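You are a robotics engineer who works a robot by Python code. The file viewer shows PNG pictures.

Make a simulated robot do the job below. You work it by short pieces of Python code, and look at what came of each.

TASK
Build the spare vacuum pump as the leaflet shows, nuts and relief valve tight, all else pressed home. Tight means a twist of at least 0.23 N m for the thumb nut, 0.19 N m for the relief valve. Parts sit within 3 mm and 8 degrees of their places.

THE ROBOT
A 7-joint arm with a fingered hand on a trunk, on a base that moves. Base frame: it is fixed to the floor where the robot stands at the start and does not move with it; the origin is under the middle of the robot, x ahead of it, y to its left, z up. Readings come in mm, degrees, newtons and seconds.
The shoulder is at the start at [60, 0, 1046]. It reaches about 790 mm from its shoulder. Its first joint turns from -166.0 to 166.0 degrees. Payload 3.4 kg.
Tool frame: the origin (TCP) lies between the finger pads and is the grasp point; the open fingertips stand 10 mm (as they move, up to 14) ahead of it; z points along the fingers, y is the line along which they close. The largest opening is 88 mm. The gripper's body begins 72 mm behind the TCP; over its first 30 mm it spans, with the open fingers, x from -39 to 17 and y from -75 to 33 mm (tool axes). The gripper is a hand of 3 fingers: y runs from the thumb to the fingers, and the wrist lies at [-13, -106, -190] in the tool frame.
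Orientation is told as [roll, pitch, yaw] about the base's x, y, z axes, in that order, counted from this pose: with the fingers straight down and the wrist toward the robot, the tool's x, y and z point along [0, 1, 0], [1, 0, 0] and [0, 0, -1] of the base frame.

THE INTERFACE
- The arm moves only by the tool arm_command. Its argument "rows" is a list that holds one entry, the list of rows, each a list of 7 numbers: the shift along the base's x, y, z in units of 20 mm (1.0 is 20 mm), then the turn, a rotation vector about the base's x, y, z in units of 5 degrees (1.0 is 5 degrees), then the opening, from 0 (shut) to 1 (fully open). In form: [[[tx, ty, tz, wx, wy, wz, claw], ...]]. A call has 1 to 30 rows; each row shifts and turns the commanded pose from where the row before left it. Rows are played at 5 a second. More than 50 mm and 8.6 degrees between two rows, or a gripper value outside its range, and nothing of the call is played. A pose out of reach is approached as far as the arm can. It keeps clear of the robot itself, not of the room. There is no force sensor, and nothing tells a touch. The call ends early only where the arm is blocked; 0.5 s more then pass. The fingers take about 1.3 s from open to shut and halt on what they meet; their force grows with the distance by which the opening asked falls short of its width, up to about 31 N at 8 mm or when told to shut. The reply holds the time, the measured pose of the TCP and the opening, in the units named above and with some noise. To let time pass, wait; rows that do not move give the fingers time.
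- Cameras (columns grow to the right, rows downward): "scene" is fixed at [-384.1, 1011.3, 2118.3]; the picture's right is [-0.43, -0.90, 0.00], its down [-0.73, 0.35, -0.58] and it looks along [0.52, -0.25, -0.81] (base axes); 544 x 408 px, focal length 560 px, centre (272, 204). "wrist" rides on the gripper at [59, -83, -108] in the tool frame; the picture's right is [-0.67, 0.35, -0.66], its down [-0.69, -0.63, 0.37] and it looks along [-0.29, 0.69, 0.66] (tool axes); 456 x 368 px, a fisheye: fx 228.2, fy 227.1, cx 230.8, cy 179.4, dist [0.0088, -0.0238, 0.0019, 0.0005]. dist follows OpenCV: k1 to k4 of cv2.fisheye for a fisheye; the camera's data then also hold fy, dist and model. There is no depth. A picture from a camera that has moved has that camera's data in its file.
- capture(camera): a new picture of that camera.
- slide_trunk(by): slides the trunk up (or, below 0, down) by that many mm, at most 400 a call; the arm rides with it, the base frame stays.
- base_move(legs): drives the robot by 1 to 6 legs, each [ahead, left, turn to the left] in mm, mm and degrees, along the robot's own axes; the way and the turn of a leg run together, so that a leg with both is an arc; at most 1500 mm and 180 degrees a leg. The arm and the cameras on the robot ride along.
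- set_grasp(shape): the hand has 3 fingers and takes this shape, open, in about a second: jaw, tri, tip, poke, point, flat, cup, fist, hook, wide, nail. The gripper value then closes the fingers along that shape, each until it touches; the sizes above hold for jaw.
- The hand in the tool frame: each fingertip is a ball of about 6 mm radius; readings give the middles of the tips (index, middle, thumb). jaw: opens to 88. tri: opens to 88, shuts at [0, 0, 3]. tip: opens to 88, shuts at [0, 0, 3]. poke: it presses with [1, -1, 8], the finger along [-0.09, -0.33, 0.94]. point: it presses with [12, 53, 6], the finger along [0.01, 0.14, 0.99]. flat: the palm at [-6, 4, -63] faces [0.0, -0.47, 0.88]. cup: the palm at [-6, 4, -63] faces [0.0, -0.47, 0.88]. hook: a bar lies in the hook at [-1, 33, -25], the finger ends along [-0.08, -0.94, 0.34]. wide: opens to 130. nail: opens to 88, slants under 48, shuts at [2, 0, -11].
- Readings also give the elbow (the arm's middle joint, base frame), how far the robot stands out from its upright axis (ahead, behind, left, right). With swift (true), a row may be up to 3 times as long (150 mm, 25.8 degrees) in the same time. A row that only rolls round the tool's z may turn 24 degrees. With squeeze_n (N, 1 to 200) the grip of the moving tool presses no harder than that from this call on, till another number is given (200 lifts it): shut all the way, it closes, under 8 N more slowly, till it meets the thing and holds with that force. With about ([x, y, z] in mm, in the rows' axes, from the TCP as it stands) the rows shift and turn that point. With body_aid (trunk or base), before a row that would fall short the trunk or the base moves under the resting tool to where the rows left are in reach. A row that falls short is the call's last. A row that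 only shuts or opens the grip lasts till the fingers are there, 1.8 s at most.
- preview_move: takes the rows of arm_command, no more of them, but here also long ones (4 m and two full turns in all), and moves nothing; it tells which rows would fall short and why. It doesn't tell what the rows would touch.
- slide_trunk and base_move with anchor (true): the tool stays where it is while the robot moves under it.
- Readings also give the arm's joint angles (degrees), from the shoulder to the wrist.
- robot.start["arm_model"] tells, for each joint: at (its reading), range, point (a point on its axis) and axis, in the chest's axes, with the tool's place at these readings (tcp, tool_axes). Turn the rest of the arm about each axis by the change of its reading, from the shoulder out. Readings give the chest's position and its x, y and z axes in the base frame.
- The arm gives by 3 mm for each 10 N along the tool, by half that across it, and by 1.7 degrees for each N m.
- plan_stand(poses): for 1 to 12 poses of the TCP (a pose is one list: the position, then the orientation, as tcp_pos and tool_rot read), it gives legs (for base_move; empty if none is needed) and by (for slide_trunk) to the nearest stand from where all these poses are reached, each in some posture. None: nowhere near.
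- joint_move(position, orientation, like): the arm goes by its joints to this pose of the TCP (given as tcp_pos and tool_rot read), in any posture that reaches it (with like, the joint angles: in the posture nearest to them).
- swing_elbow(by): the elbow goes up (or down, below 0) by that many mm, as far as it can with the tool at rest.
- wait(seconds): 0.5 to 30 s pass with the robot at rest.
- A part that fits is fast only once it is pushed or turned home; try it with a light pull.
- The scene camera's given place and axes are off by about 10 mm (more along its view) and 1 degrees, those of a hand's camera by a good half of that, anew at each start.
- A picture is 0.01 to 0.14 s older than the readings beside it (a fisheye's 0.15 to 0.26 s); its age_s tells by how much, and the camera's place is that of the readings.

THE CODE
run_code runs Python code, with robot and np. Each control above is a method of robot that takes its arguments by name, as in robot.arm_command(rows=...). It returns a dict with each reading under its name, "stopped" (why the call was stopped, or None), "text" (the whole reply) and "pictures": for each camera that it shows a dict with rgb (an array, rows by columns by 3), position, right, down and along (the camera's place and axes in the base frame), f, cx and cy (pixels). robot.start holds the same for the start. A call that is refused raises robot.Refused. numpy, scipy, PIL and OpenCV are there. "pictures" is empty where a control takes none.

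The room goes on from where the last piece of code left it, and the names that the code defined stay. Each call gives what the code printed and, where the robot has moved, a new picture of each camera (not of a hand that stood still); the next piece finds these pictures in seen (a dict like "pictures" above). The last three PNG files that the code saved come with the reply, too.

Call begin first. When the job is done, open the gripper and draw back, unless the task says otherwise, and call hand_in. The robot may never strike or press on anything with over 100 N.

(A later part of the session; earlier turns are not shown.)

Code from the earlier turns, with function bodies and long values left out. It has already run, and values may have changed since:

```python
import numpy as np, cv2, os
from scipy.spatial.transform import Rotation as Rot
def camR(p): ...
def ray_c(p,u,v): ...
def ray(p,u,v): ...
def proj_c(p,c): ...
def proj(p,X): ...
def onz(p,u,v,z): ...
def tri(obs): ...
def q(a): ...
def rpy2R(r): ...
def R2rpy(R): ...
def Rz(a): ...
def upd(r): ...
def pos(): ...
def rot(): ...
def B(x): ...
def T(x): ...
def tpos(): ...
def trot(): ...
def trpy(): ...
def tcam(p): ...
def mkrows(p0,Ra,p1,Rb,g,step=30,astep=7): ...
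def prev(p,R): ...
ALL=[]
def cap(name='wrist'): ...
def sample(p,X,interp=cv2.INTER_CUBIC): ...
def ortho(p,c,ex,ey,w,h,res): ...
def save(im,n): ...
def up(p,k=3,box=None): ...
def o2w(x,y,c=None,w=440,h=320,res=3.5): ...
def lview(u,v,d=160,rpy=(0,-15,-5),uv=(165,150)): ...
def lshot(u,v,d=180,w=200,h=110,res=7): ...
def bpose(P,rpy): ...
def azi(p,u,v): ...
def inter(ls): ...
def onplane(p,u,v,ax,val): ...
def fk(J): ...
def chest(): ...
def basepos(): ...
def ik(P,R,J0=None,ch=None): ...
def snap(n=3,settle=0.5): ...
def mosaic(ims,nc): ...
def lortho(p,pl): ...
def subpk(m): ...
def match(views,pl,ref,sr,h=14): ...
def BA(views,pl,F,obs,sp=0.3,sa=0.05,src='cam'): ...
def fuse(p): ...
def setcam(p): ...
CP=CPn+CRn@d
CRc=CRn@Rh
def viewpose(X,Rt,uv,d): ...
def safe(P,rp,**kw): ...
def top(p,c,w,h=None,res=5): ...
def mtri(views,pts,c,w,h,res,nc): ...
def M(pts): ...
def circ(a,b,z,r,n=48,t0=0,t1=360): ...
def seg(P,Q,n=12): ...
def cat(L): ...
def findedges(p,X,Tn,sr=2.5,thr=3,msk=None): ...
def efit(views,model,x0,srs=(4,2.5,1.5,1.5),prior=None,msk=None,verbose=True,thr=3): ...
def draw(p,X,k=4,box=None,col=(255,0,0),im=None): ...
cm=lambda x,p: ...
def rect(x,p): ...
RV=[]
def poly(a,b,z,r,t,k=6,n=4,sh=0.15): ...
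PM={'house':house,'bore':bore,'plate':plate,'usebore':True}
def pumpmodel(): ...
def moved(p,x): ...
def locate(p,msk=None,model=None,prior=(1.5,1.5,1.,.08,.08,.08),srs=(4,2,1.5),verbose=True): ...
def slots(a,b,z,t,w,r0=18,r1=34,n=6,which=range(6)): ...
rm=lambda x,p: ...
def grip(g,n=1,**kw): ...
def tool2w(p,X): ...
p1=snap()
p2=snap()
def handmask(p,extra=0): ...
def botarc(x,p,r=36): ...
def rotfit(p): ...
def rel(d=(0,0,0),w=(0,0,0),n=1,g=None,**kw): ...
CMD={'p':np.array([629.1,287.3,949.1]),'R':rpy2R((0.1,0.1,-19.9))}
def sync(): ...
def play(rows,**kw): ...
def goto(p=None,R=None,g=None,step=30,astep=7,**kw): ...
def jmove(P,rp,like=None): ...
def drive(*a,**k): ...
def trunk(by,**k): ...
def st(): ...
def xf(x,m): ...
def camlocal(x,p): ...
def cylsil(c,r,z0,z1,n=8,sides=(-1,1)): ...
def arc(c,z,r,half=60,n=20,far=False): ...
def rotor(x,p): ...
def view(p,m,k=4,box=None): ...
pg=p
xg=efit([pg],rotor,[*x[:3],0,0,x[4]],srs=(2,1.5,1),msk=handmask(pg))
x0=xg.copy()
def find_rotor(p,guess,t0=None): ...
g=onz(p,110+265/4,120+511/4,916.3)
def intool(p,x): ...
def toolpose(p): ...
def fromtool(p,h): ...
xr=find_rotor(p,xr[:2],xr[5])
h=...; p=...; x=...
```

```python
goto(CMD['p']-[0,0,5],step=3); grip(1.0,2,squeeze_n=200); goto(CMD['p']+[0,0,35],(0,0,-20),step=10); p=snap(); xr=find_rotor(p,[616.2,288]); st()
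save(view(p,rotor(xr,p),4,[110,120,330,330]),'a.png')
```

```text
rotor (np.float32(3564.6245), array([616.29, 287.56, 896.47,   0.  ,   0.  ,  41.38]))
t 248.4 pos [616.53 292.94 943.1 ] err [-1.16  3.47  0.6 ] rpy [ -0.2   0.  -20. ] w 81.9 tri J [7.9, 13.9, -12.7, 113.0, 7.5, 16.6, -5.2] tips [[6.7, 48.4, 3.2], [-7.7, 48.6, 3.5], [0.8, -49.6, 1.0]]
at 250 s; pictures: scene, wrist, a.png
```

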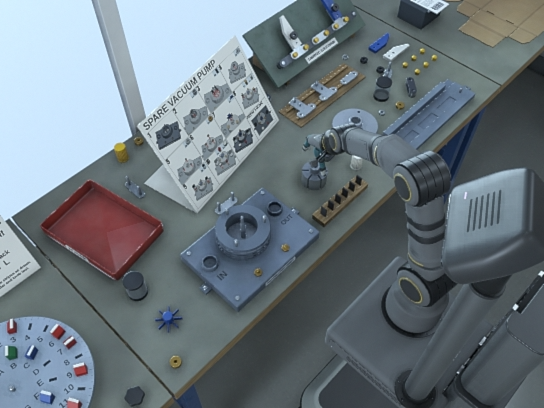

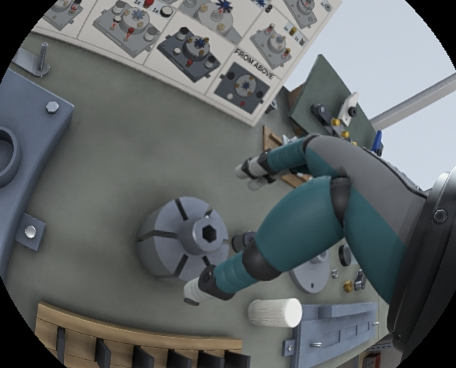

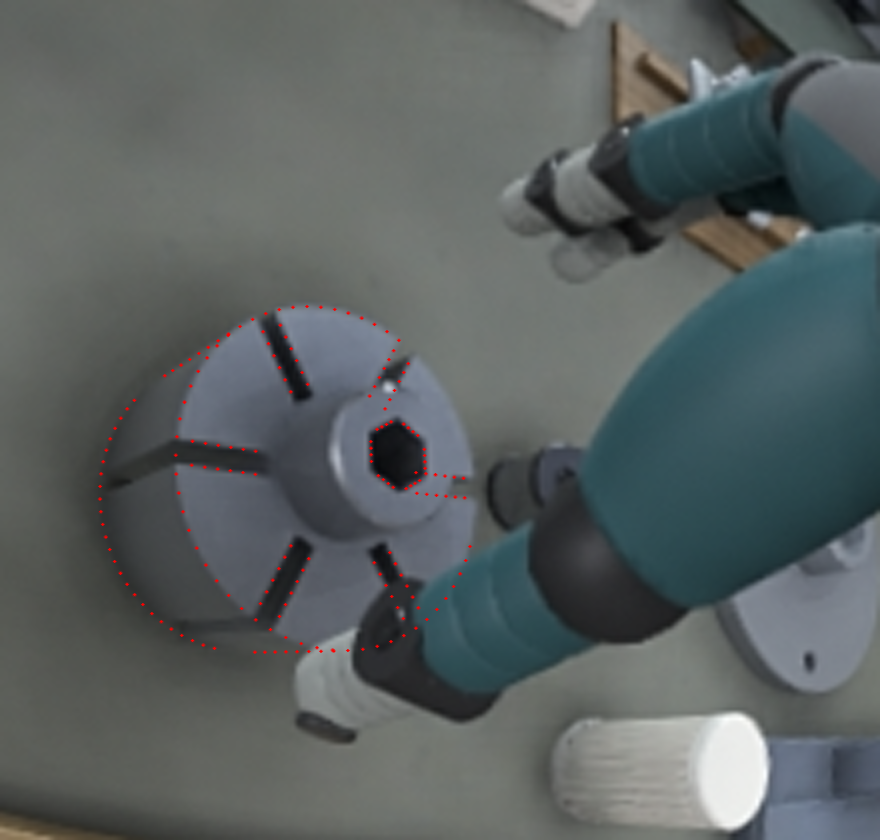

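```python
def anchor(p,rot=True):
    a,b=toolpose(p); CMD['p']=a.copy()
    if rot: CMD['R']=b.copy()
anchor(p); goto([xr[0]+0.5,xr[1],915],(0,0,xr[5]-60),step=10); p=snap(2); x=efit([p],rotor,xr,srs=(3,2,1.5,1),msk=handmask(p),prior=[20,20,.3,.05,.05,20]); print(intool(p,x)[0]); anchor(p)
goto([x[0]+0.5,x[1],886],(0,0,xr[5]-60),step=8); st(); grip(0.86,2); st(); grip(0.0,3,squeeze_n=31); st()
p=snap(); x=efit([p],rotor,x,srs=(3,2,1.5,1),msk=handmask(p)); h=intool(p,x); print(h[0])
goto(CMD['p']+[0,0,10],step=2)
for i in range(3):
    p=snap(1,1.5); x=efit([p],rotor,fromtool(p,h),srs=(4,2,1.5,1),msk=handmask(p)); h=intool(p,x); print(h[0],p['tips'].tolist())
st(); save(view(p,rotor(x,p),4,[110,120,330,330]),'a.png')
```

```text
fit [616.08 288.06 896.33   0.01   0.01  41.23] n 141 med 0.1
[ 1.42 -0.72 18.73]
t 257.0 pos [616.82 287.71 885.9 ] err [ 0.24 -0.36 -0.1 ] rpy [  0.2  -0.4 -18.3] w 81.9 tri J [18.6, 21.3, -2.1, 114.8, 14.9, 6.9, -15.5] tips [[6.7, 48.4, 3.2], [-7.7, 48.6, 3.5], [0.8, -49.6, 1.0]]
t 258.8 pos [615.75 288.85 885.2 ] err [-0.83  0.79 -0.8 ] rpy [  0.2  -0.3 -18.3] w 76.7 tri J [18.8, 21.2, -1.9, 114.9, 14.9, 7.0, -15.7] tips [[7.3, 42.2, 4.5], [-8.3, 40.6, 4.3], [-0.2, -40.1, 4.3]]
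t 259.8 pos [615.78 288.63 884.9 ] err [-0.8   0.57 -1.1 ] rpy [  0.3  -0.4 -18.3] w 70.8 tri J [19.0, 21.3, -1.7, 114.9, 15.0, 6.9, -15.8] tips [[7.9, 37.9, 3.9], [-7.8, 38.9, 4.1], [0.1, -37.0, 3.6]]
  fit [614.51 288.73 899.17  -0.59  -0.37  40.03] n 61 med 0.14
[  0.27  -1.36 -13.2 ]
  fit [618.09 289.09 905.12  -2.64   1.77  39.05] n 53 med 0.13
[  0.57  -1.38 -13.9 ] [[7.7, 39.2, 4.1], [-7.8, 39.3, 4.7], [-0.6, -36.0, 4.7]]
  fit [618.52 288.86 903.99  -1.15  -0.09  39.47] n 53 med 0.2
[  0.48  -0.89 -12.82] [[8.3, 38.6, 4.3], [-7.0, 39.4, 4.2], [-0.6, -36.0, 4.7]]
  fit [617.68 289.52 906.14  -3.37   2.54  39.54] n 53 med 0.19
[  0.85  -1.9  -14.97] [[8.3, 38.6, 4.3], [-7.0, 39.4, 4.2], [-0.6, -36.0, 4.7]]
t 266.1 pos [619.45 287.9  890.2 ] err [ 2.87 -0.17 -5.8 ] rpy [  0.2  -0.2 -18.4] w 70.2 tri J [18.1, 20.6, -2.7, 114.6, 14.6, 7.9, -15.2] tips [[8.3, 38.6, 4.3], [-7.0, 39.4, 4.2], [-0.6, -36.0, 4.7]]
at 266 s; pictures: scene, wrist, a.png
```

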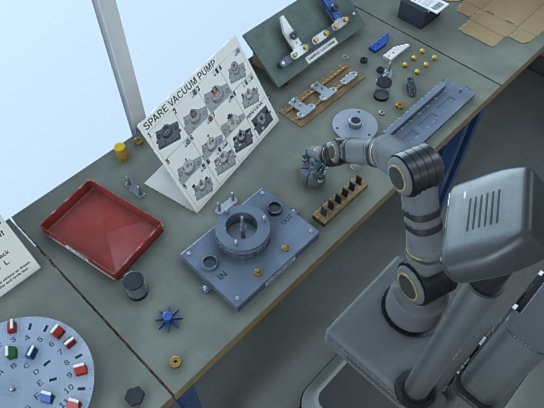

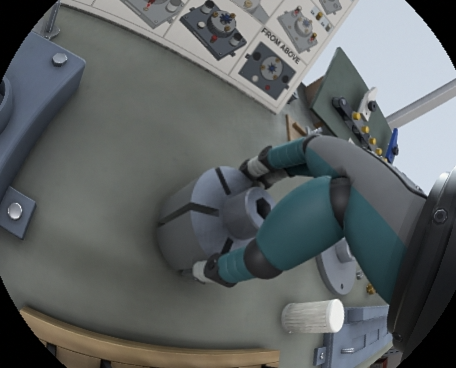

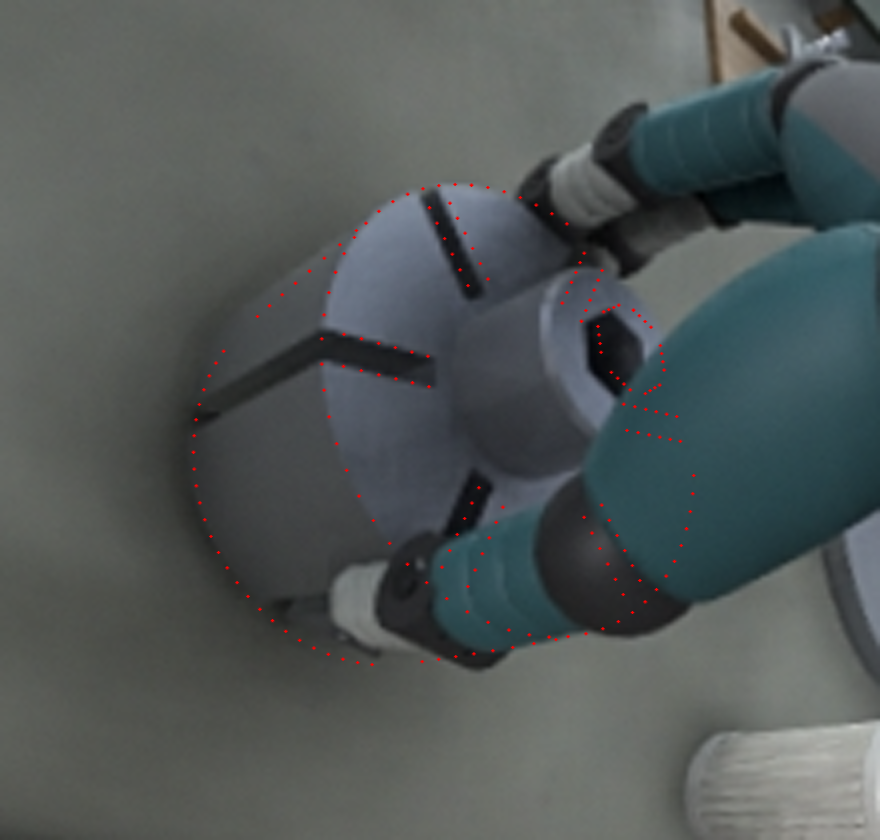

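```python
def handmask(p,extra=0):
    if 'hm' in p and extra==0: return p['hm']
    im=cv2.GaussianBlur(p['rgb'],(0,0),1).astype(float); m=np.zeros((368,456),np.uint8); cv2.circle(m,(231,180),245,255,-1); m[:3]=0;m[-3:]=0;m[:,:3]=0;m[:,-3:]=0
    cv2.fillPoly(m,[np.array([[285,200],[280,160],[305,128],[365,142],[456,165],[456,368],[380,368],[380,305],[335,240],[285,250]])],0)
    teal=((im[...,1]>1.3*im[...,0]+3)&(np.abs(im[...,2]-im[...,1])<0.25*im[...,1])).astype(np.uint8); teal[:,:190]=0
    m[cv2.dilate(teal,np.ones((7,7)))>0]=0
    for i,t in enumerate(p['tips']):
        for dz in(0,-6,-12,-18):
            if i<2 and p.get('hidefingers'): continue
            uv=proj(p,tool2w(p,t+[0,np.sign(1.5-i)*(-dz)*0.45,dz])); cv2.circle(m,(int(uv[0]),int(uv[1])),11+extra-dz//4,0,-1)
    if extra==0: p['hm']=m
    return m
def rotor(x,p):
    c=camlocal(x,p)
    return xf(x,cat([arc(c,0,35.95,120,50),slots(0,0,0,0,4.58,which=[i for i in range(6) if (Rz(60*i)@[1,0,0])[:2]@c[:2]>-0.75*np.hypot(*c[:2])]),arc(c,-44.8,35.95,60,26),poly(0,0,20,7.11,30),cylsil(c,35.95,-42,-3),cylsil(c,13.94,3,17,5),arc(c,0,13.94,60,10)]))
def multifit(p,model,x0,deltas,srs=(3,2,1.5,1),prior=None,verbose=True):
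    best=None
    for d in deltas:
        x=efit([p],model,np.array(x0)+d,srs=srs,msk=handmask(p),prior=prior,verbose=False)
        X,Tn=model(x,p); e=findedges(p,X,Tn,1.5,3,handmask(p)); r=((proj(p,X)-e[0])*e[1]).sum(1); sc=(np.minimum(e[3],20)*e[2]*np.exp(-(r/0.4)**2)).sum()
        if best is None or sc>best[0]: best=(sc,x)
    if verbose: print('  mfit',best[1],round(float(best[0])))
    return best[1]
DY=[np.array([0,0,dz,0,0,dy]) for dy in(-3,0,3) for dz in(-1.5,1.5)]
p=ALL[-1]; x=multifit(p,rotor,[619,288,901,0,0,41.5],DY); h=intool(p,x); print(h[0])
goto(CMD['p']+[0,0,10],step=2)
for i in range(2):
    p=snap(2,3); x=multifit(p,rotor,fromtool(p,h),[np.zeros(6)]); h=intool(p,x); print(h[0],p['tips'].tolist())
im=view(p,rotor(x,p),4,[110,120,330,330]); m=cv2.resize(handmask(p)[120:330,110:330],None,fx=4,fy=4,interpolation=cv2.INTER_NEAREST); im[m==0]=im[m==0]//2+np.uint8([0,40,0]); save(im,'a.png'); st()
```

```text
Traceback (most recent call last):
  File "code49", line 26, in <module>
    p=ALL[-1]; x=multifit(p,rotor,[619,288,901,0,0,41.5],DY); h=intool(p,x); print(h[0])
                 ~~~~~~~~^^^^^^^^^^^^^^^^^^^^^^^^^^^^^^^^^^^
  File "code49", line 20, in multifit
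    x=efit([p],model,np.array(x0)+d,srs=srs,msk=handmask(p),prior=prior,verbose=False)
  File "code35", line 33, in efit
    r=least_squares(f,x,loss='cauchy',f_scale=max(0.3,sr/5),diff_step=None,x_scale=1.0); x=r.x
  File "code35", line 30, in f
    r=[(((proj(p,model(x,p)[0])-e[0])*e[1]).sum(1)*np.sqrt(np.minimum(e[3],20)/20))[e[2]] for p,e in zip(views,E)]
          ~~~~~~~~~~~~~~~~~~~~~^~~~~
ValueError: operands could not be broadcast together with shapes (196,2) (184,2)
at 266 s; pictures: none, as the robot has not moved
```

```python
def rotor(x,p):
    c=camlocal(x,p)
    return xf(x,cat([arc(c,0,35.95,120,50),slots(0,0,0,0,4.58),arc(c,-44.8,35.95,60,26),poly(0,0,20,7.11,30),cylsil(c,35.95,-42,-3),cylsil(c,13.94,3,17,5),arc(c,0,13.94,60,10)]))
p=ALL[-1]; x=multifit(p,rotor,[619,288,901,0,0,41.5],DY); h=intool(p,x); print(h[0])
goto(CMD['p']+[0,0,10],step=2)
for i in range(2):
    p=snap(2,3); x=multifit(p,rotor,fromtool(p,h),[np.zeros(6)]); h=intool(p,x); print(h[0],p['tips'].tolist())
im=view(p,rotor(x,p),4,[110,120,330,330]); m=cv2.resize(handmask(p)[120:330,110:330],None,fx=4,fy=4,interpolation=cv2.INTER_NEAREST); im[m==0]=im[m==0]//2+np.uint8([0,40,0]); save(im,'a.png'); st()
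```

```text
mfit [620.66 287.53 900.33  -0.08   0.44  40.74] 1105
[-0.12  1.53 -9.15]
  mfit [620.78 287.24 914.6   -0.34   0.52  40.33] 1239
[-0.28  1.4  -8.92] [[7.0, 39.6, 3.8], [-7.6, 38.5, 3.8], [0.2, -37.1, 3.6]]
  mfit [620.78 287.24 914.58  -0.35   0.56  40.31] 1214
[-0.27  1.4  -8.9 ] [[7.0, 39.6, 3.8], [-7.6, 38.5, 3.8], [0.2, -37.1, 3.6]]
t 273.7 pos [619.5 288.3 905.1] err [ 2.92  0.24 -0.9 ] rpy [  0.2  -0.2 -18.4] w 71.1 tri J [16.4, 18.7, -4.5, 114.2, 13.7, 10.3, -14.0] tips [[7.0, 39.6, 3.8], [-7.6, 38.5, 3.8], [0.2, -37.1, 3.6]]
at 274 s; pictures: scene, wrist, a.png
```

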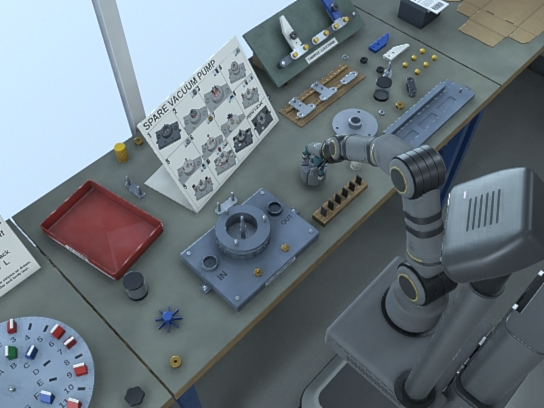

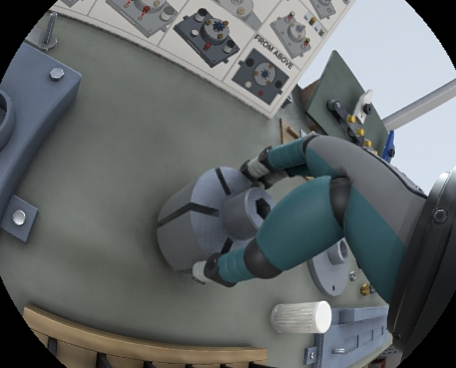

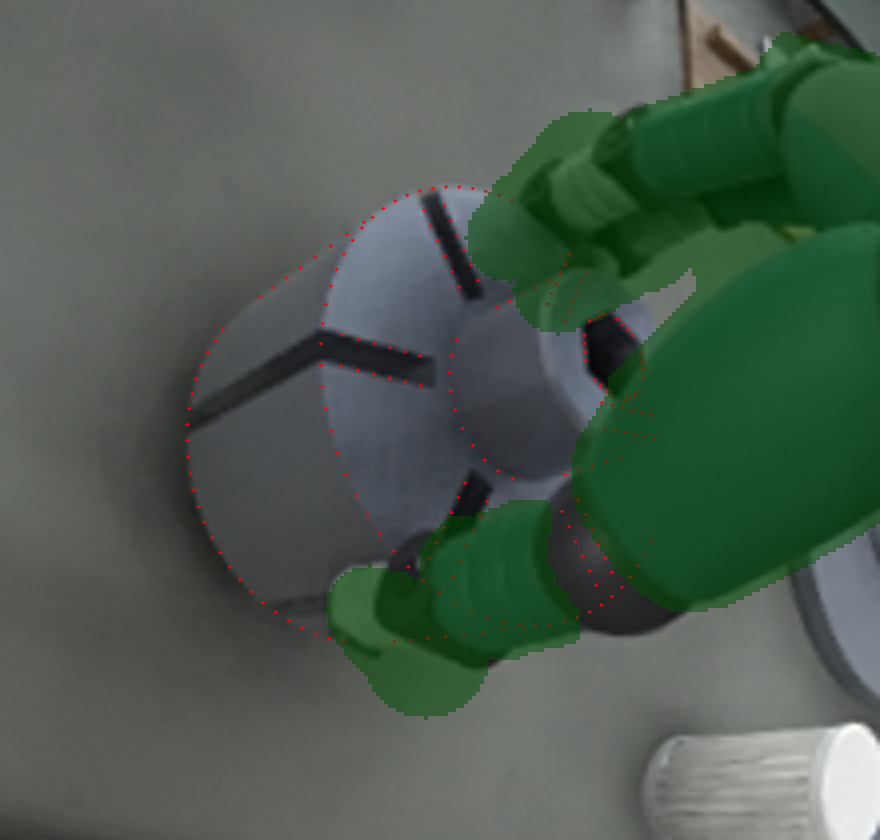

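```python
SH=np.array([608.09,575.76]); PYAW=0.16
def hullmask(p,X,grow=4):
    m=handmask(p).copy(); uv=proj(p,X).astype(np.int32); hm=np.zeros_like(m); cv2.fillConvexPoly(hm,cv2.convexHull(uv),255); m[cv2.dilate(hm,np.ones((2*grow+1,)*2))>0]=0; return m
def meas(model,h,n=3,deltas=[np.zeros(6)],prior=None,loc=True,settle=0.5):
    p=snap(n,settle)
    if loc: locate(p,hullmask(p,model(fromtool(p,h),p)[0]))
    x=multifit(p,model,fromtool(p,h),deltas,prior=prior); return p,x,intool(p,x)
def Rof(x): return Rot.from_rotvec([x[3],x[4],0],degrees=True).as_matrix()@Rz(x[5])
def steer(p,x,tgt,yaw=None,pivot=(0,0,0),level=True,step=8,gain=1.0):
    # move so that the part point 'pivot' (part frame) goes to tgt, part level with the given yaw
    tp,Rp=toolpose(p); Rc=Rof(x); Rd=Rz(x[5] if yaw is None else yaw) if level else Rz(0 if yaw is None else yaw-x[5])@Rc
    dR=Rd@Rc.T; pv=x[:3]+Rc@np.array(pivot,float); newtp=np.array(tgt,float)+dR@(tp-pv)
    d=(newtp-tp)*gain; w=Rot.from_matrix(dR).as_rotvec(degrees=True); print('  steer',d,w)
    return goto(CMD['p']+d,dR@CMD['R'],step=step,astep=3)
goto(CMD['p']+[0,0,20],step=5); goto([617,288,1025],step=10); goto([607,575,1025],(0.2,-0.2,-28.5),step=12,astep=2); st()
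p,x,h=meas(rotor,h); print(h[0])
save(view(p,cat([rotor(x,p),pumpmodel()]),3,[0,60,340,368]),'a.png')
```

```text
t 283.2 pos [ 608.76  577.69 1024.7 ] err [ 1.76  2.69 -0.3 ] rpy [  0.3  -0.1 -28.1] w 71.5 tri J [-21.5, 10.7, 6.5, 100.6, -40.3, 53.2, 76.7] tips [[6.3, 38.1, 4.9], [-7.6, 39.0, 3.9], [0.2, -37.1, 3.6]]
  loc [-0.49  0.11  1.05  0.15 -0.02  0.  ] n 133 med 0.13
  mfit [ 609.11  574.58 1032.98    0.12    0.91   30.53] 1221
[-0.48  1.22 -8.22]
at 284 s; pictures: scene, wrist, a.png
```

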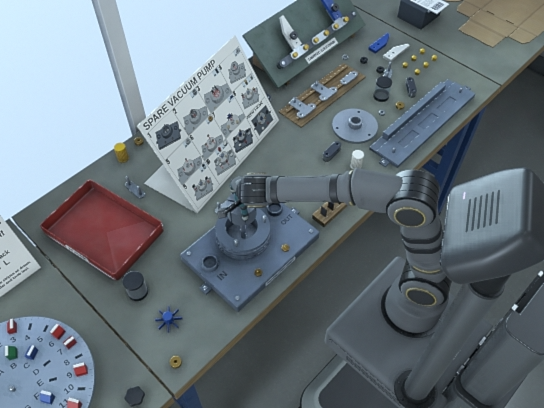

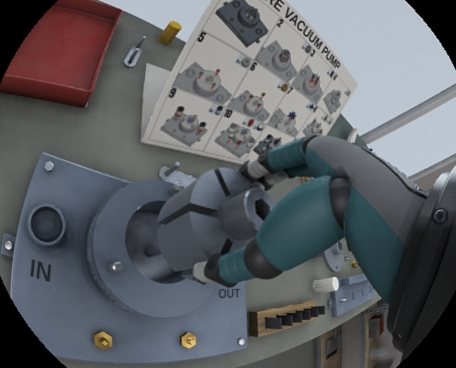

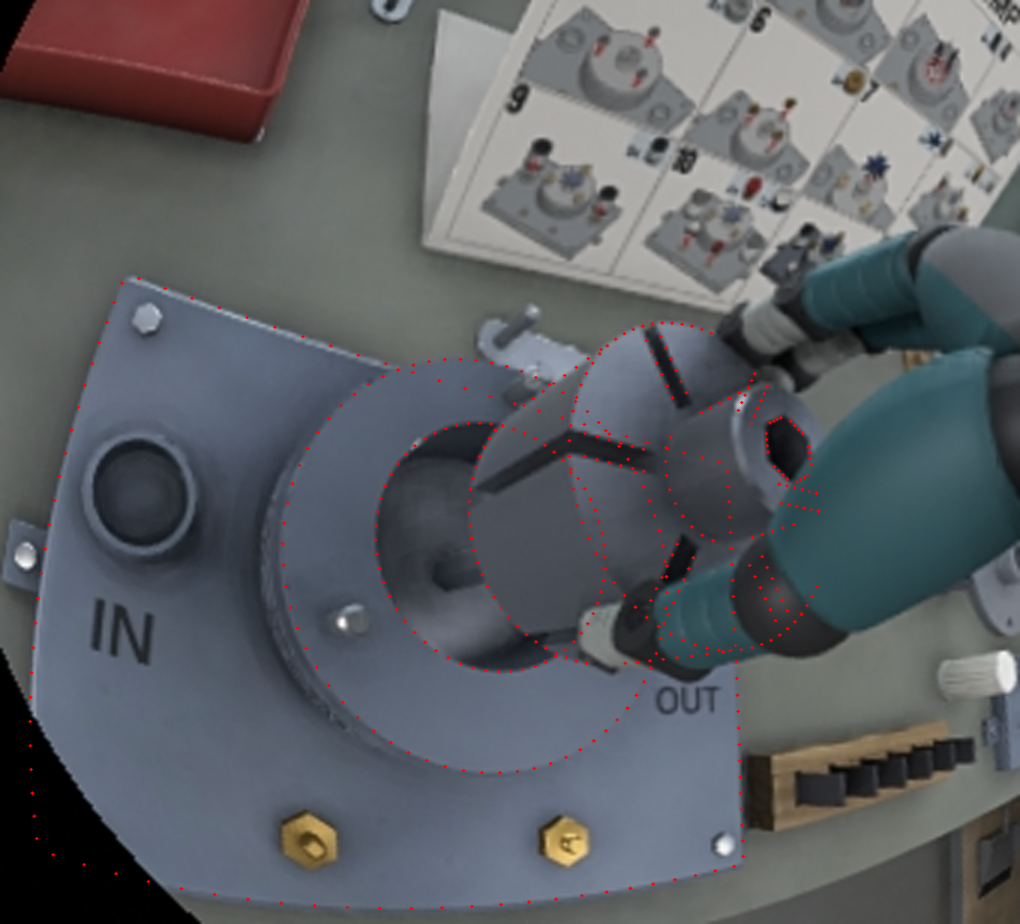

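```python
RB=(0,0,-44.8)
steer(p,x,[*SH,978],30.16,RB,step=4); p,x,h=meas(rotor,h)
steer(p,x,[*SH,962],30.16,RB,step=4); p,x,h=meas(rotor,h); print(h[0])
steer(p,x,[*SH,953],30.16,RB,step=3); p,x,h=meas(rotor,h); print(h[0], x[:3]+Rof(x)@RB); st()
save(view(p,cat([rotor(x,p),pumpmodel()]),3,[0,60,340,368]),'a.png')
```

```text
steer [ -0.88   1.17 -10.19] [-0.12 -0.91 -0.37]
  loc [-0.25 -1.6   0.72  0.2  -0.05  0.01] n 122 med 0.11
  mfit [ 607.68  575.75 1023.51    0.09   -0.21   30.11] 1289
  steer [  0.38  -0.   -16.71] [-0.09  0.21  0.05]
  loc [-0.66 -0.84  0.8   0.08 -0.01 -0.  ] n 109 med 0.11
  mfit [ 607.87  576.   1006.79    0.05   -0.19   30.07] 1267
[-0.42  1.1  -8.26]
  steer [ 0.19 -0.25 -8.99] [-0.05  0.19  0.09]
  loc [-0.68 -1.36  0.65  0.18 -0.03  0.01] n 104 med 0.1
  mfit [608.3  575.74 998.23  -0.21   0.24  30.06] 1238
[-0.45  1.14 -8.19] [608.11 575.57 953.43]
t 289.3 pos [608.82 577.56 989.2 ] err [2.14 1.65 0.09] rpy [  0.2  -1.1 -28.6] w 71.1 tri J [-22.8, 13.0, 5.8, 104.8, -45.3, 49.0, 84.0] tips [[6.3, 38.1, 4.9], [-7.6, 39.0, 3.9], [0.2, -37.1, 3.6]]
at 289 s; pictures: scene, wrist, a.png
```

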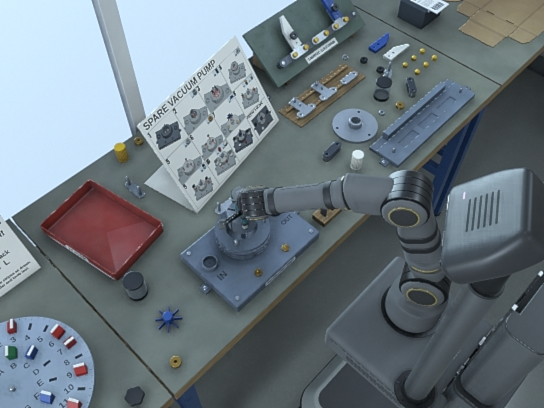

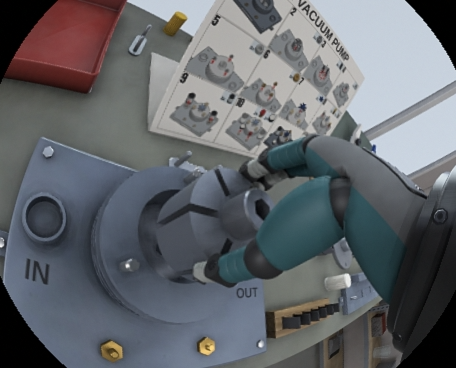

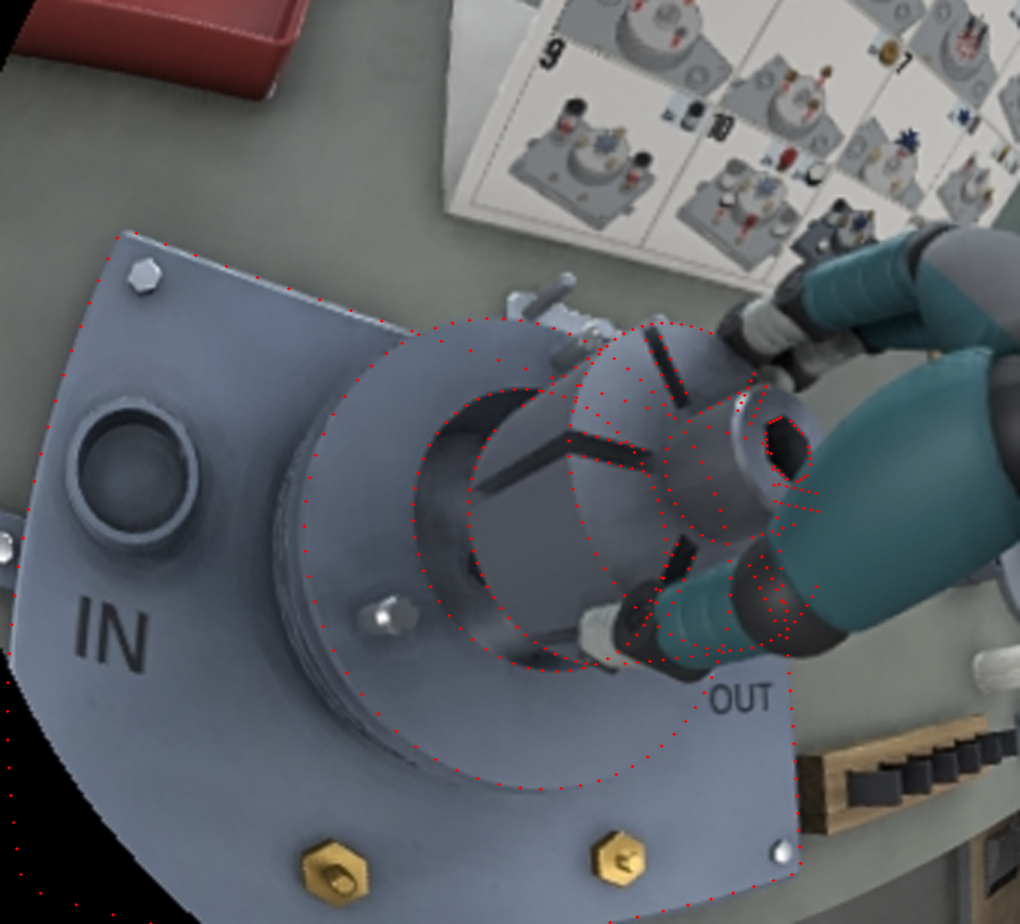

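```python
for z in (946,940):
    steer(p,x,[*SH,z],30.16,RB,step=2); p,x,h=meas(rotor,h); print(h[0], x[:3]+Rof(x)@RB)
    if x[2]-44.8>z+2: break
st()
```

```text
steer [-0.18  0.05 -7.43] [ 0.21 -0.24  0.1 ]
  loc [-0.95 -0.81  1.21  0.23 -0.04 -0.02] n 102 med 0.11
  mfit [608.1  575.02 990.06   0.08  -0.06  30.08] 1235
[-0.45  1.15 -8.16] [608.14 575.08 945.26]
  steer [-0.02  0.73 -5.26] [-0.08  0.06  0.08]
  loc [-0.47 -2.11  1.04  0.17 -0.05  0.01] n 98 med 0.11
  mfit [607.68 575.65 984.83   0.13  -0.16  29.99] 1262
[-0.43  1.12 -8.19] [607.8  575.76 940.04]
t 292.4 pos [607.55 578.15 975.3 ] err [ 1.06  1.45 -1.11] rpy [  0.6  -1.3 -28.6] w 71.4 tri J [-23.1, 13.7, 5.4, 106.5, -47.1, 46.8, 86.8] tips [[6.3, 38.1, 4.9], [-7.6, 39.0, 3.9], [0.2, -37.1, 3.6]]
at 292 s; pictures: scene, wrist
```

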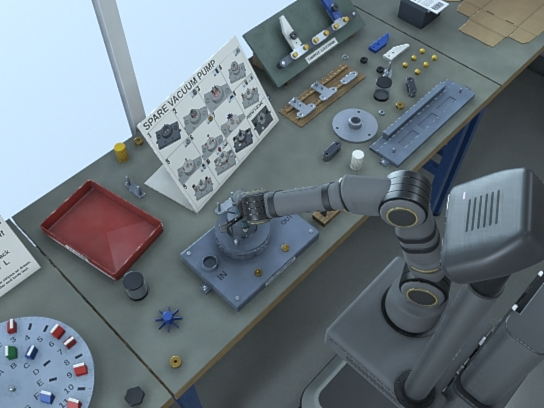

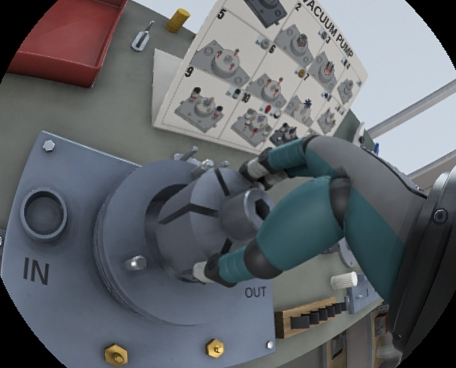

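```python
for z in (932,922,912,906):
    steer(p,x,[*SH,z],30.16,RB,step=2.5); p,x,h=meas(rotor,h,n=2); print(h[0], x[:3]+Rof(x)@RB)
    if x[2]-44.8>z+2.5: break
else:
    for f in (10,7,5,3.5):
        grip(0.0,3,squeeze_n=f); st()
    grip(1.0,2,squeeze_n=200); goto(CMD['p']+[0,0,50],step=10)
    p=snap(); PM['usebore']=True; locate(p,handmask(p))
    rtop=lambda x,p: xf(x,cat([circ(0,0,0,35.95,50),slots(0,0,0,0,4.58)]))
    xr=multifit(p,rtop,[*SH,928,0,0,30.16],[np.zeros(6)],prior=[.5,.5,10,.1,.1,3])
    save(view(p,cat([rtop(xr,p),pumpmodel()]),3,[0,60,340,368]),'a.png')
st()
```

```text
steer [ 0.39  0.08 -8.04] [-0.13  0.16  0.17]
  loc [-0.15 -1.56  1.34  0.18 -0.03 -0.01] n 96 med 0.12
  mfit [608.54 576.19 976.39  -0.44   0.51  31.52] 1418
[-0.89  1.42 -7.93] [608.14 575.85 931.6 ]
  steer [-0.34 -0.36 -9.59] [ 0.44 -0.52 -1.36]
  loc [-0.85 -1.59  1.49  0.27 -0.07  0.  ] n 91 med 0.1
  mfit [608.56 575.62 966.54  -0.31  -0.43  30.28] 1222
[-0.72  1.76 -7.52] [608.9  575.38 921.75]
  steer [-0.53  0.19 -9.73] [ 0.31  0.43 -0.12]
  loc [ 0.79 -1.39  0.78  0.23 -0.06 -0.01] n 90 med 0.13
  mfit [608.44 575.87 957.48   0.19   0.27  29.22] 1156
[-0.44  1.15 -7.74] [608.23 576.02 912.68]
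  steer [-0.33 -0.14 -6.69] [-0.18 -0.27  0.94]
  loc [-0.48 -1.65  0.34  0.2  -0.06 -0.01] n 91 med 0.09
  mfit [608.36 575.83 950.42   0.29  -0.05  29.4 ] 1159
[-0.07  1.01 -7.58] [608.4  576.06 905.62]
t 300.7 pos [607.52 577.51 943.9 ] err [1.84 1.05 1.52] rpy [  1.3  -1.1 -28.9] w 49.2 tri J [-24.0, 16.8, 4.2, 108.9, -50.9, 42.6, 92.7] tips [[6.9, 31.0, 3.6], [-7.9, 33.4, 3.9], [0.8, -25.4, 3.1]]
t 302.4 pos [606.51 576.51 943.9 ] err [0.83 0.04 1.52] rpy [  1.3  -1.1 -28.9] w 21.9 tri J [-24.0, 16.9, 4.1, 109.0, -51.0, 42.5, 92.9] tips [[6.7, 17.6, 3.0], [-7.1, 16.5, 4.0], [-0.2, -15.7, 2.0]]
t 303.4 pos [606.72 576.21 943.9 ] err [ 1.04 -0.25  1.52] rpy [  1.3  -1.1 -28.9] w 22.0 tri J [-24.0, 16.9, 4.1, 109.0, -51.1, 42.4, 92.9] tips [[6.7, 17.6, 3.0], [-7.1, 16.5, 4.0], [-0.1, -17.0, 1.5]]
t 304.1 pos [606.6  576.47 944.4 ] err [0.92 0.01 2.02] rpy [  1.3  -1.1 -28.9] w 19.7 tri J [-24.0, 16.9, 4.1, 109.0, -51.1, 42.5, 92.8] tips [[6.9, 17.1, 4.0], [-7.9, 16.7, 4.0], [0.0, -15.8, 2.2]]
  loc [-0.48 -2.03  0.44  0.13 -0.02  0.  ] n 157 med 0.12
  mfit [607.94 575.7  929.19  -0.    -0.02  30.18] 1728
t 312.1 pos [607.92 578.86 991.5 ] err [ 2.24  2.4  -0.88] rpy [  1.3  -1.1 -28.9] w 83.0 tri J [-22.8, 12.4, 5.6, 105.2, -44.9, 48.2, 84.4] tips [[6.7, 49.0, 1.5], [-8.2, 50.0, 3.7], [-0.7, -49.5, 0.9]]
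at 312 s; pictures: scene, wrist, a.png
```

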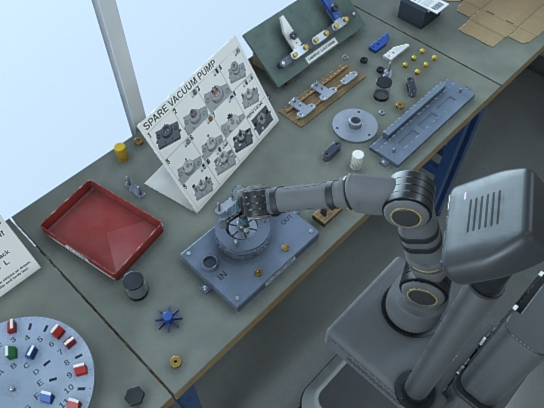

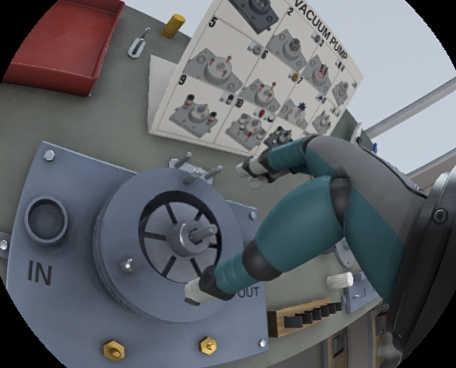

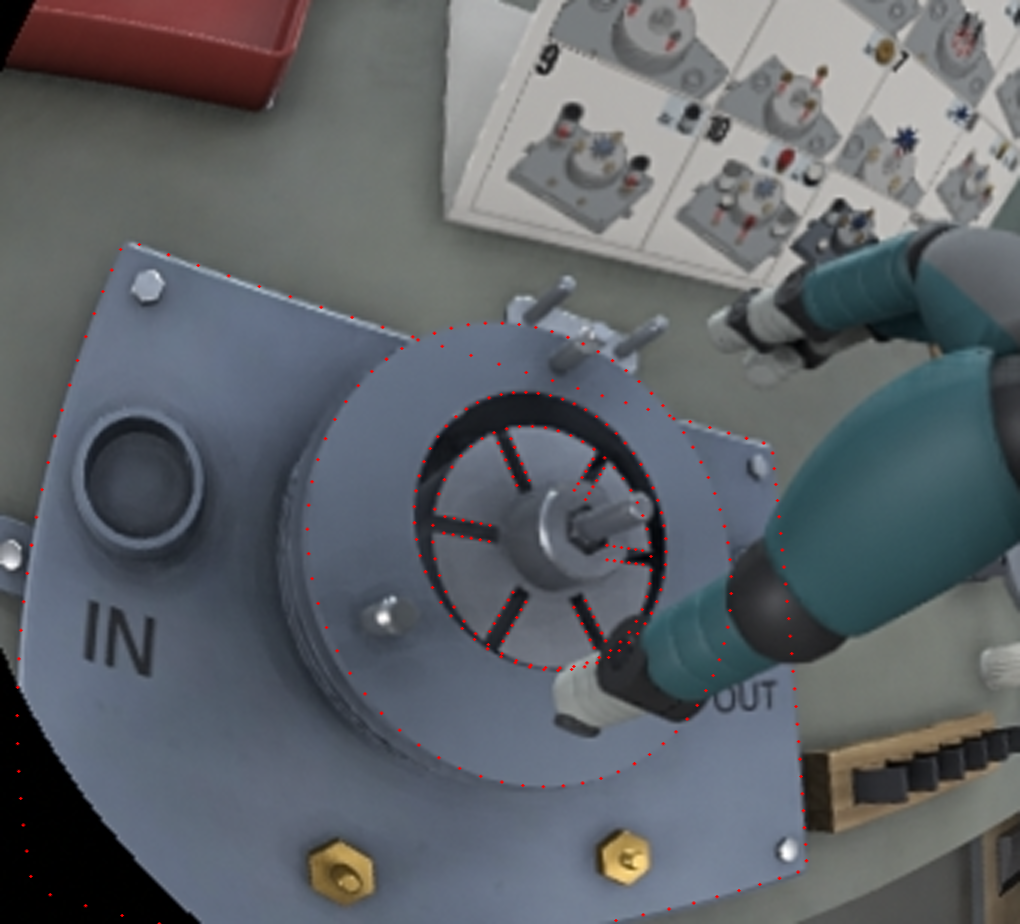

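```python
anchor(p); goto([*SH,975],(0,0,-5),g=0.46,step=10); p=snap(2); locate(p,handmask(p)); anchor(p)
goto([*SH,942],(0,0,-5),step=8)
for z in(938,935,932):
    goto([*SH,z],step=1.5); st()
goto([*SH,990],step=10); grip(0.8)
p=snap(); locate(p,handmask(p)); xr=multifit(p,rtop,xr,[np.zeros(6)],prior=[.5,.5,10,.1,.1,3])
A=(RV,[510,305,890],200,110,4.5,2)
V0=[]
for i,pts in enumerate([[(163,268),(1030,730),(140,1202),(1064,1218)],[(307,268),(1172,728),(283,1202),(1207,1216)],[(450,268),(1315,728),(426,1202),(1351,1215)],[(592,268),(1458,728),(569,1202),(1494,1214)],[(736,266),(1600,727),(712,1202),(1637,1213)],[(879,264),(1743,726),(856,1201),(1780,1212)]]):
    X,r_=M(pts); V0.append(X); print(X,r_)
```

```text
loc [-0.56 -1.66  1.34  0.17  0.03  0.01] n 154 med 0.1
t 316.3 pos [610.   577.01 937.1 ] err [ 1.91  1.25 -0.9 ] rpy [ 0.1  0.2 -4.8] w 39.3 tri J [-17.2, 13.8, 5.1, 113.8, -43.6, 24.9, 62.7] tips [[6.7, 25.9, 3.9], [-7.4, 25.8, 3.3], [0.4, -27.1, 2.8]]
t 316.8 pos [609.49 576.78 936.7 ] err [1.4  1.02 1.7 ] rpy [ 0.2  0.1 -4.8] w 40.6 tri J [-17.3, 13.8, 4.9, 114.0, -43.8, 24.6, 63.0] tips [[7.5, 26.7, 2.6], [-7.4, 25.8, 3.3], [0.4, -27.1, 2.8]]
t 317.7 pos [608.83 577.02 935.9 ] err [0.74 1.26 3.9 ] rpy [ 0.5 -0.1 -4.7] w 41.2 tri J [-17.5, 13.8, 4.7, 114.2, -44.4, 24.3, 63.7] tips [[6.8, 26.7, 4.4], [-7.4, 25.8, 3.3], [0.2, -26.8, 1.7]]
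  loc [ 0.03 -1.1   0.87  0.03  0.05  0.  ] n 161 med 0.1
  mfit [607.89 575.73 929.23  -0.01   0.    30.21] 1551
[509.33 370.17 901.24] [0.13 0.49 0.48 0.44]
[509.5  340.23 901.45] [0.04 0.59 0.43 0.3 ]
[509.53 310.27 901.51] [0.05 0.5  0.38 0.19]
[509.58 280.39 901.43] [0.22 0.38 0.38 0.1 ]
[509.86 250.39 901.27] [0.02 0.48 0.4  0.12]
[510.18 220.21 901.02] [0.02 0.47 0.41 0.1 ]
at 321 s; pictures: scene, wrist
```

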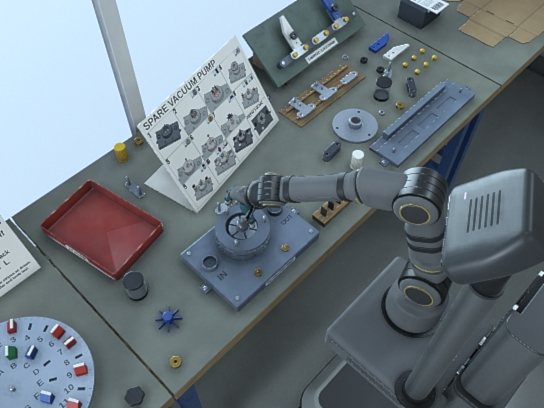

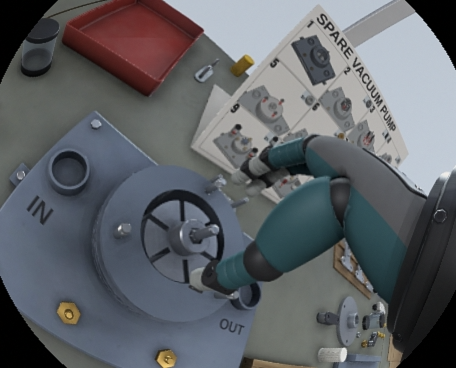

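```python
def boxedges(c,W,Tk,z0,z1,n=(6,2,10),bottom=True,top=True,zv=None):
    # local: x along width, y along thickness; visible/silhouette edges given camera c (local)
    sx=1 if c[0]>0 else -1; sy=1 if c[1]>0 else -1; w=W/2;t=Tk/2; L=[]; zv=zv or (z0+2,z1-2)
    L.append(seg([sx*w,-sy*t,zv[0]],[sx*w,-sy*t,zv[1]],n[2]))
    L.append(seg([-sx*w,sy*t,zv[0]],[-sx*w,sy*t,zv[1]],n[2]))
    if top: L+= [seg([-w*.85,-sy*t,z1],[w*.85,-sy*t,z1],n[0]),seg([-sx*w,-t*.5,z1],[-sx*w,t*.5,z1],n[1])]
    if bottom: L+= [seg([-w*.85,sy*t,z0],[w*.85,sy*t,z0],n[0]),seg([sx*w,-t*.5,z0],[sx*w,t*.5,z0],n[1])]
    return cat(L)
goto([560,400,1010],(0,0,-40),g=0.2)
VV=[]
for P,rp in [([505,300,965],(0,0,-70)),([470,280,965],(0,0,-30)),([500,300,965],(0,0,45)),([510,310,965],(0,0,80))]:
    if safe(P,rp): VV.append(snap()); st()
save(mosaic([top(p,[510,295,901.4],200,110,4.5) for p in VV],2),'b.png')
```

```text
t 324.8 pos [506.06 300.72 964.  ] err [ 1.06  0.72 -1.  ] rpy [  0.1   0.  -69.9] w 17.3 tri J [2.2, -3.5, -5.8, 129.1, -48.0, 46.1, 94.1] tips [[7.1, 15.0, 3.9], [-8.3, 14.1, 2.0], [-0.2, -15.8, 3.3]]
t 327.1 pos [468.83 281.65 965.1 ] err [-1.17  1.65  0.1 ] rpy [  0.1  -0.2 -29.9] w 17.3 tri J [-5.2, -19.7, -31.2, 141.7, -33.6, 20.9, 30.4] tips [[7.1, 15.0, 3.9], [-8.3, 14.1, 2.0], [-0.2, -15.8, 3.3]]
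t 330.4 pos [499.68 301.07 964.4 ] err [-0.32  1.07 -0.6 ] rpy [ 0.1 -0.1 44.9] w 17.3 tri J [-68.9, -55.9, -85.1, 116.7, -27.8, 53.2, -53.0] tips [[7.1, 15.0, 3.9], [-8.3, 14.1, 2.0], [-0.2, -15.8, 3.3]]
t 332.7 pos [511.19 310.44 965.3 ] err [1.19 0.44 0.3 ] rpy [ 0.1  0.  80. ] w 17.3 tri J [-87.3, -65.9, -88.2, 99.5, -29.9, 78.1, -77.5] tips [[7.1, 15.0, 3.9], [-8.3, 14.1, 2.0], [-0.2, -15.8, 3.3]]
at 333 s; pictures: scene, wrist, b.png
```

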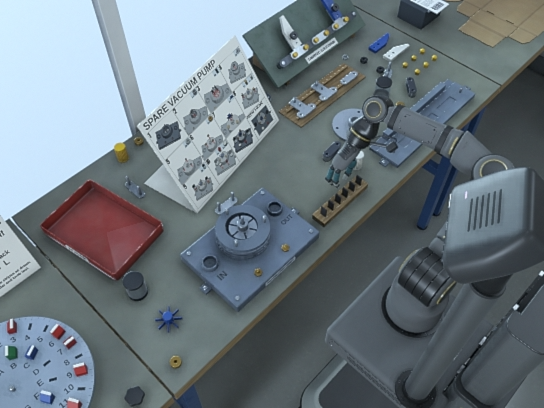

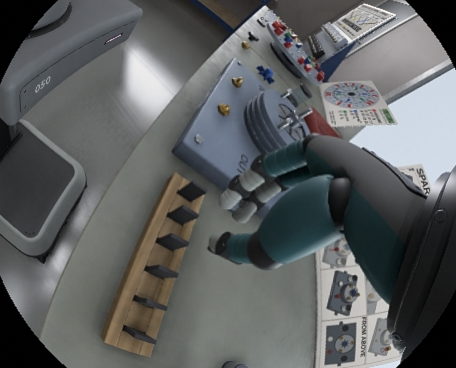

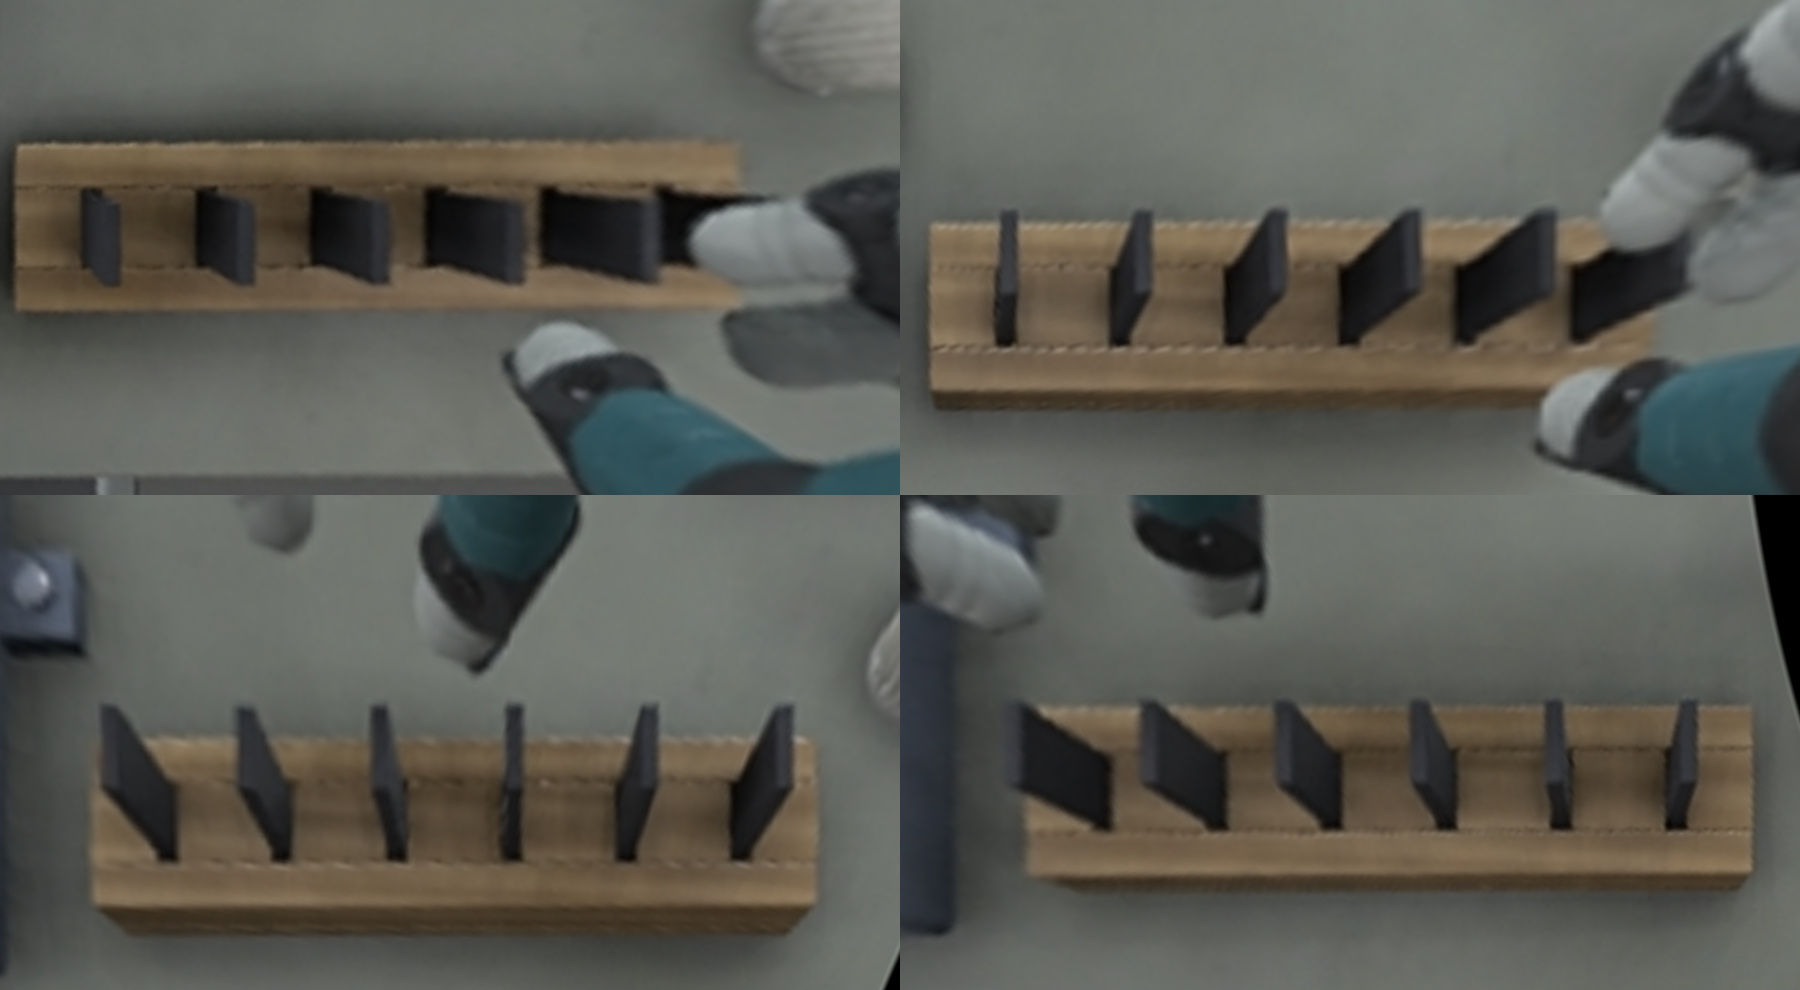

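```python
def rackm(x,p):
    a,b,z,W,Tk,t=x; L=[]
    for i in range(5):
        xx=np.r_[np.array([a,b,z])+Rz(t)@[0,-30*i,0],0,0,t]; L.append(xf(xx,boxedges(camlocal(xx,p),W,Tk,-45,0,bottom=False,zv=(-22,-2))))
    return cat(L)
xk=efit(VV+[RV[3],RV[4],RV[5]],rackm,[509.3,370.2,901.4,19,4,0.2],srs=(2,1.5,1))
for p in VV: efit([p],rackm,xk,srs=(2,1.5,1),msk=handmask(p),prior=[5,5,5,.01,.01,2])
rk=efit(VV+[RV[3],RV[4],RV[5]],rect,[509.5,295,869,44,188,0.2],srs=(5,3,1.5))
print(R2rpy(CMD['R']))
Jt,e,_=ik([509.3,370.2,960],(0,0,-90),J0=[2,-3,-5,129,-48,46,94]); print(Jt,e)
for P,rp in [([608,602,975],(0,0,0)),([630,589,975],(0,0,-60)),([630,562,975],(0,0,60)),([630,562,975],(0,0,-120))]: print(rp,ik(P,rp,J0=[-10,10,0,105,-30,40,40])[:2])
```

```text
fit [509.91 369.99 900.91  17.97   3.79   0.22] n 980 med 0.4
  fit [510.52 370.23 901.64  17.98   3.79   0.26] n 146 med 0.13
  fit [509.36 370.63 900.92  17.97   3.79   0.09] n 146 med 0.08
  fit [508.87 370.6  901.43  17.97   3.79   0.17] n 146 med 0.1
  fit [509.86 369.77 901.74  17.97   3.79   0.18] n 145 med 0.07
  fit [510.76 295.   869.12  44.34 190.64   0.19] n 647 med 0.32
[ 0.  0. 80.]
[ -4.57   5.15   2.65 120.24 -40.88  66.68 118.46] 0.04920341007658582
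(0, 0, 0) (array([-19.22,  11.19,   6.02, 109.69, -34.5 ,  29.26,  51.11]), np.float64(0.004501781194325853))
(0, 0, -60) (array([-31.11,  31.25,  -0.29,  80.96, -38.87,  73.16, 104.75]), np.float64(0.013786430678564268))
(0, 0, 60) (array([ 17.52,  23.56,  26.21,  95.29,  28.22,  44.26, -71.98]), np.float64(0.06742148552784165))
(0, 0, -120) (array([-26.17,  58.5 ,  -6.65,  35.72, -18.11, 114.91, 138.2 ]), np.float64(0.07715296186979236))
at 333 s; pictures: none, as the robot has not moved
```

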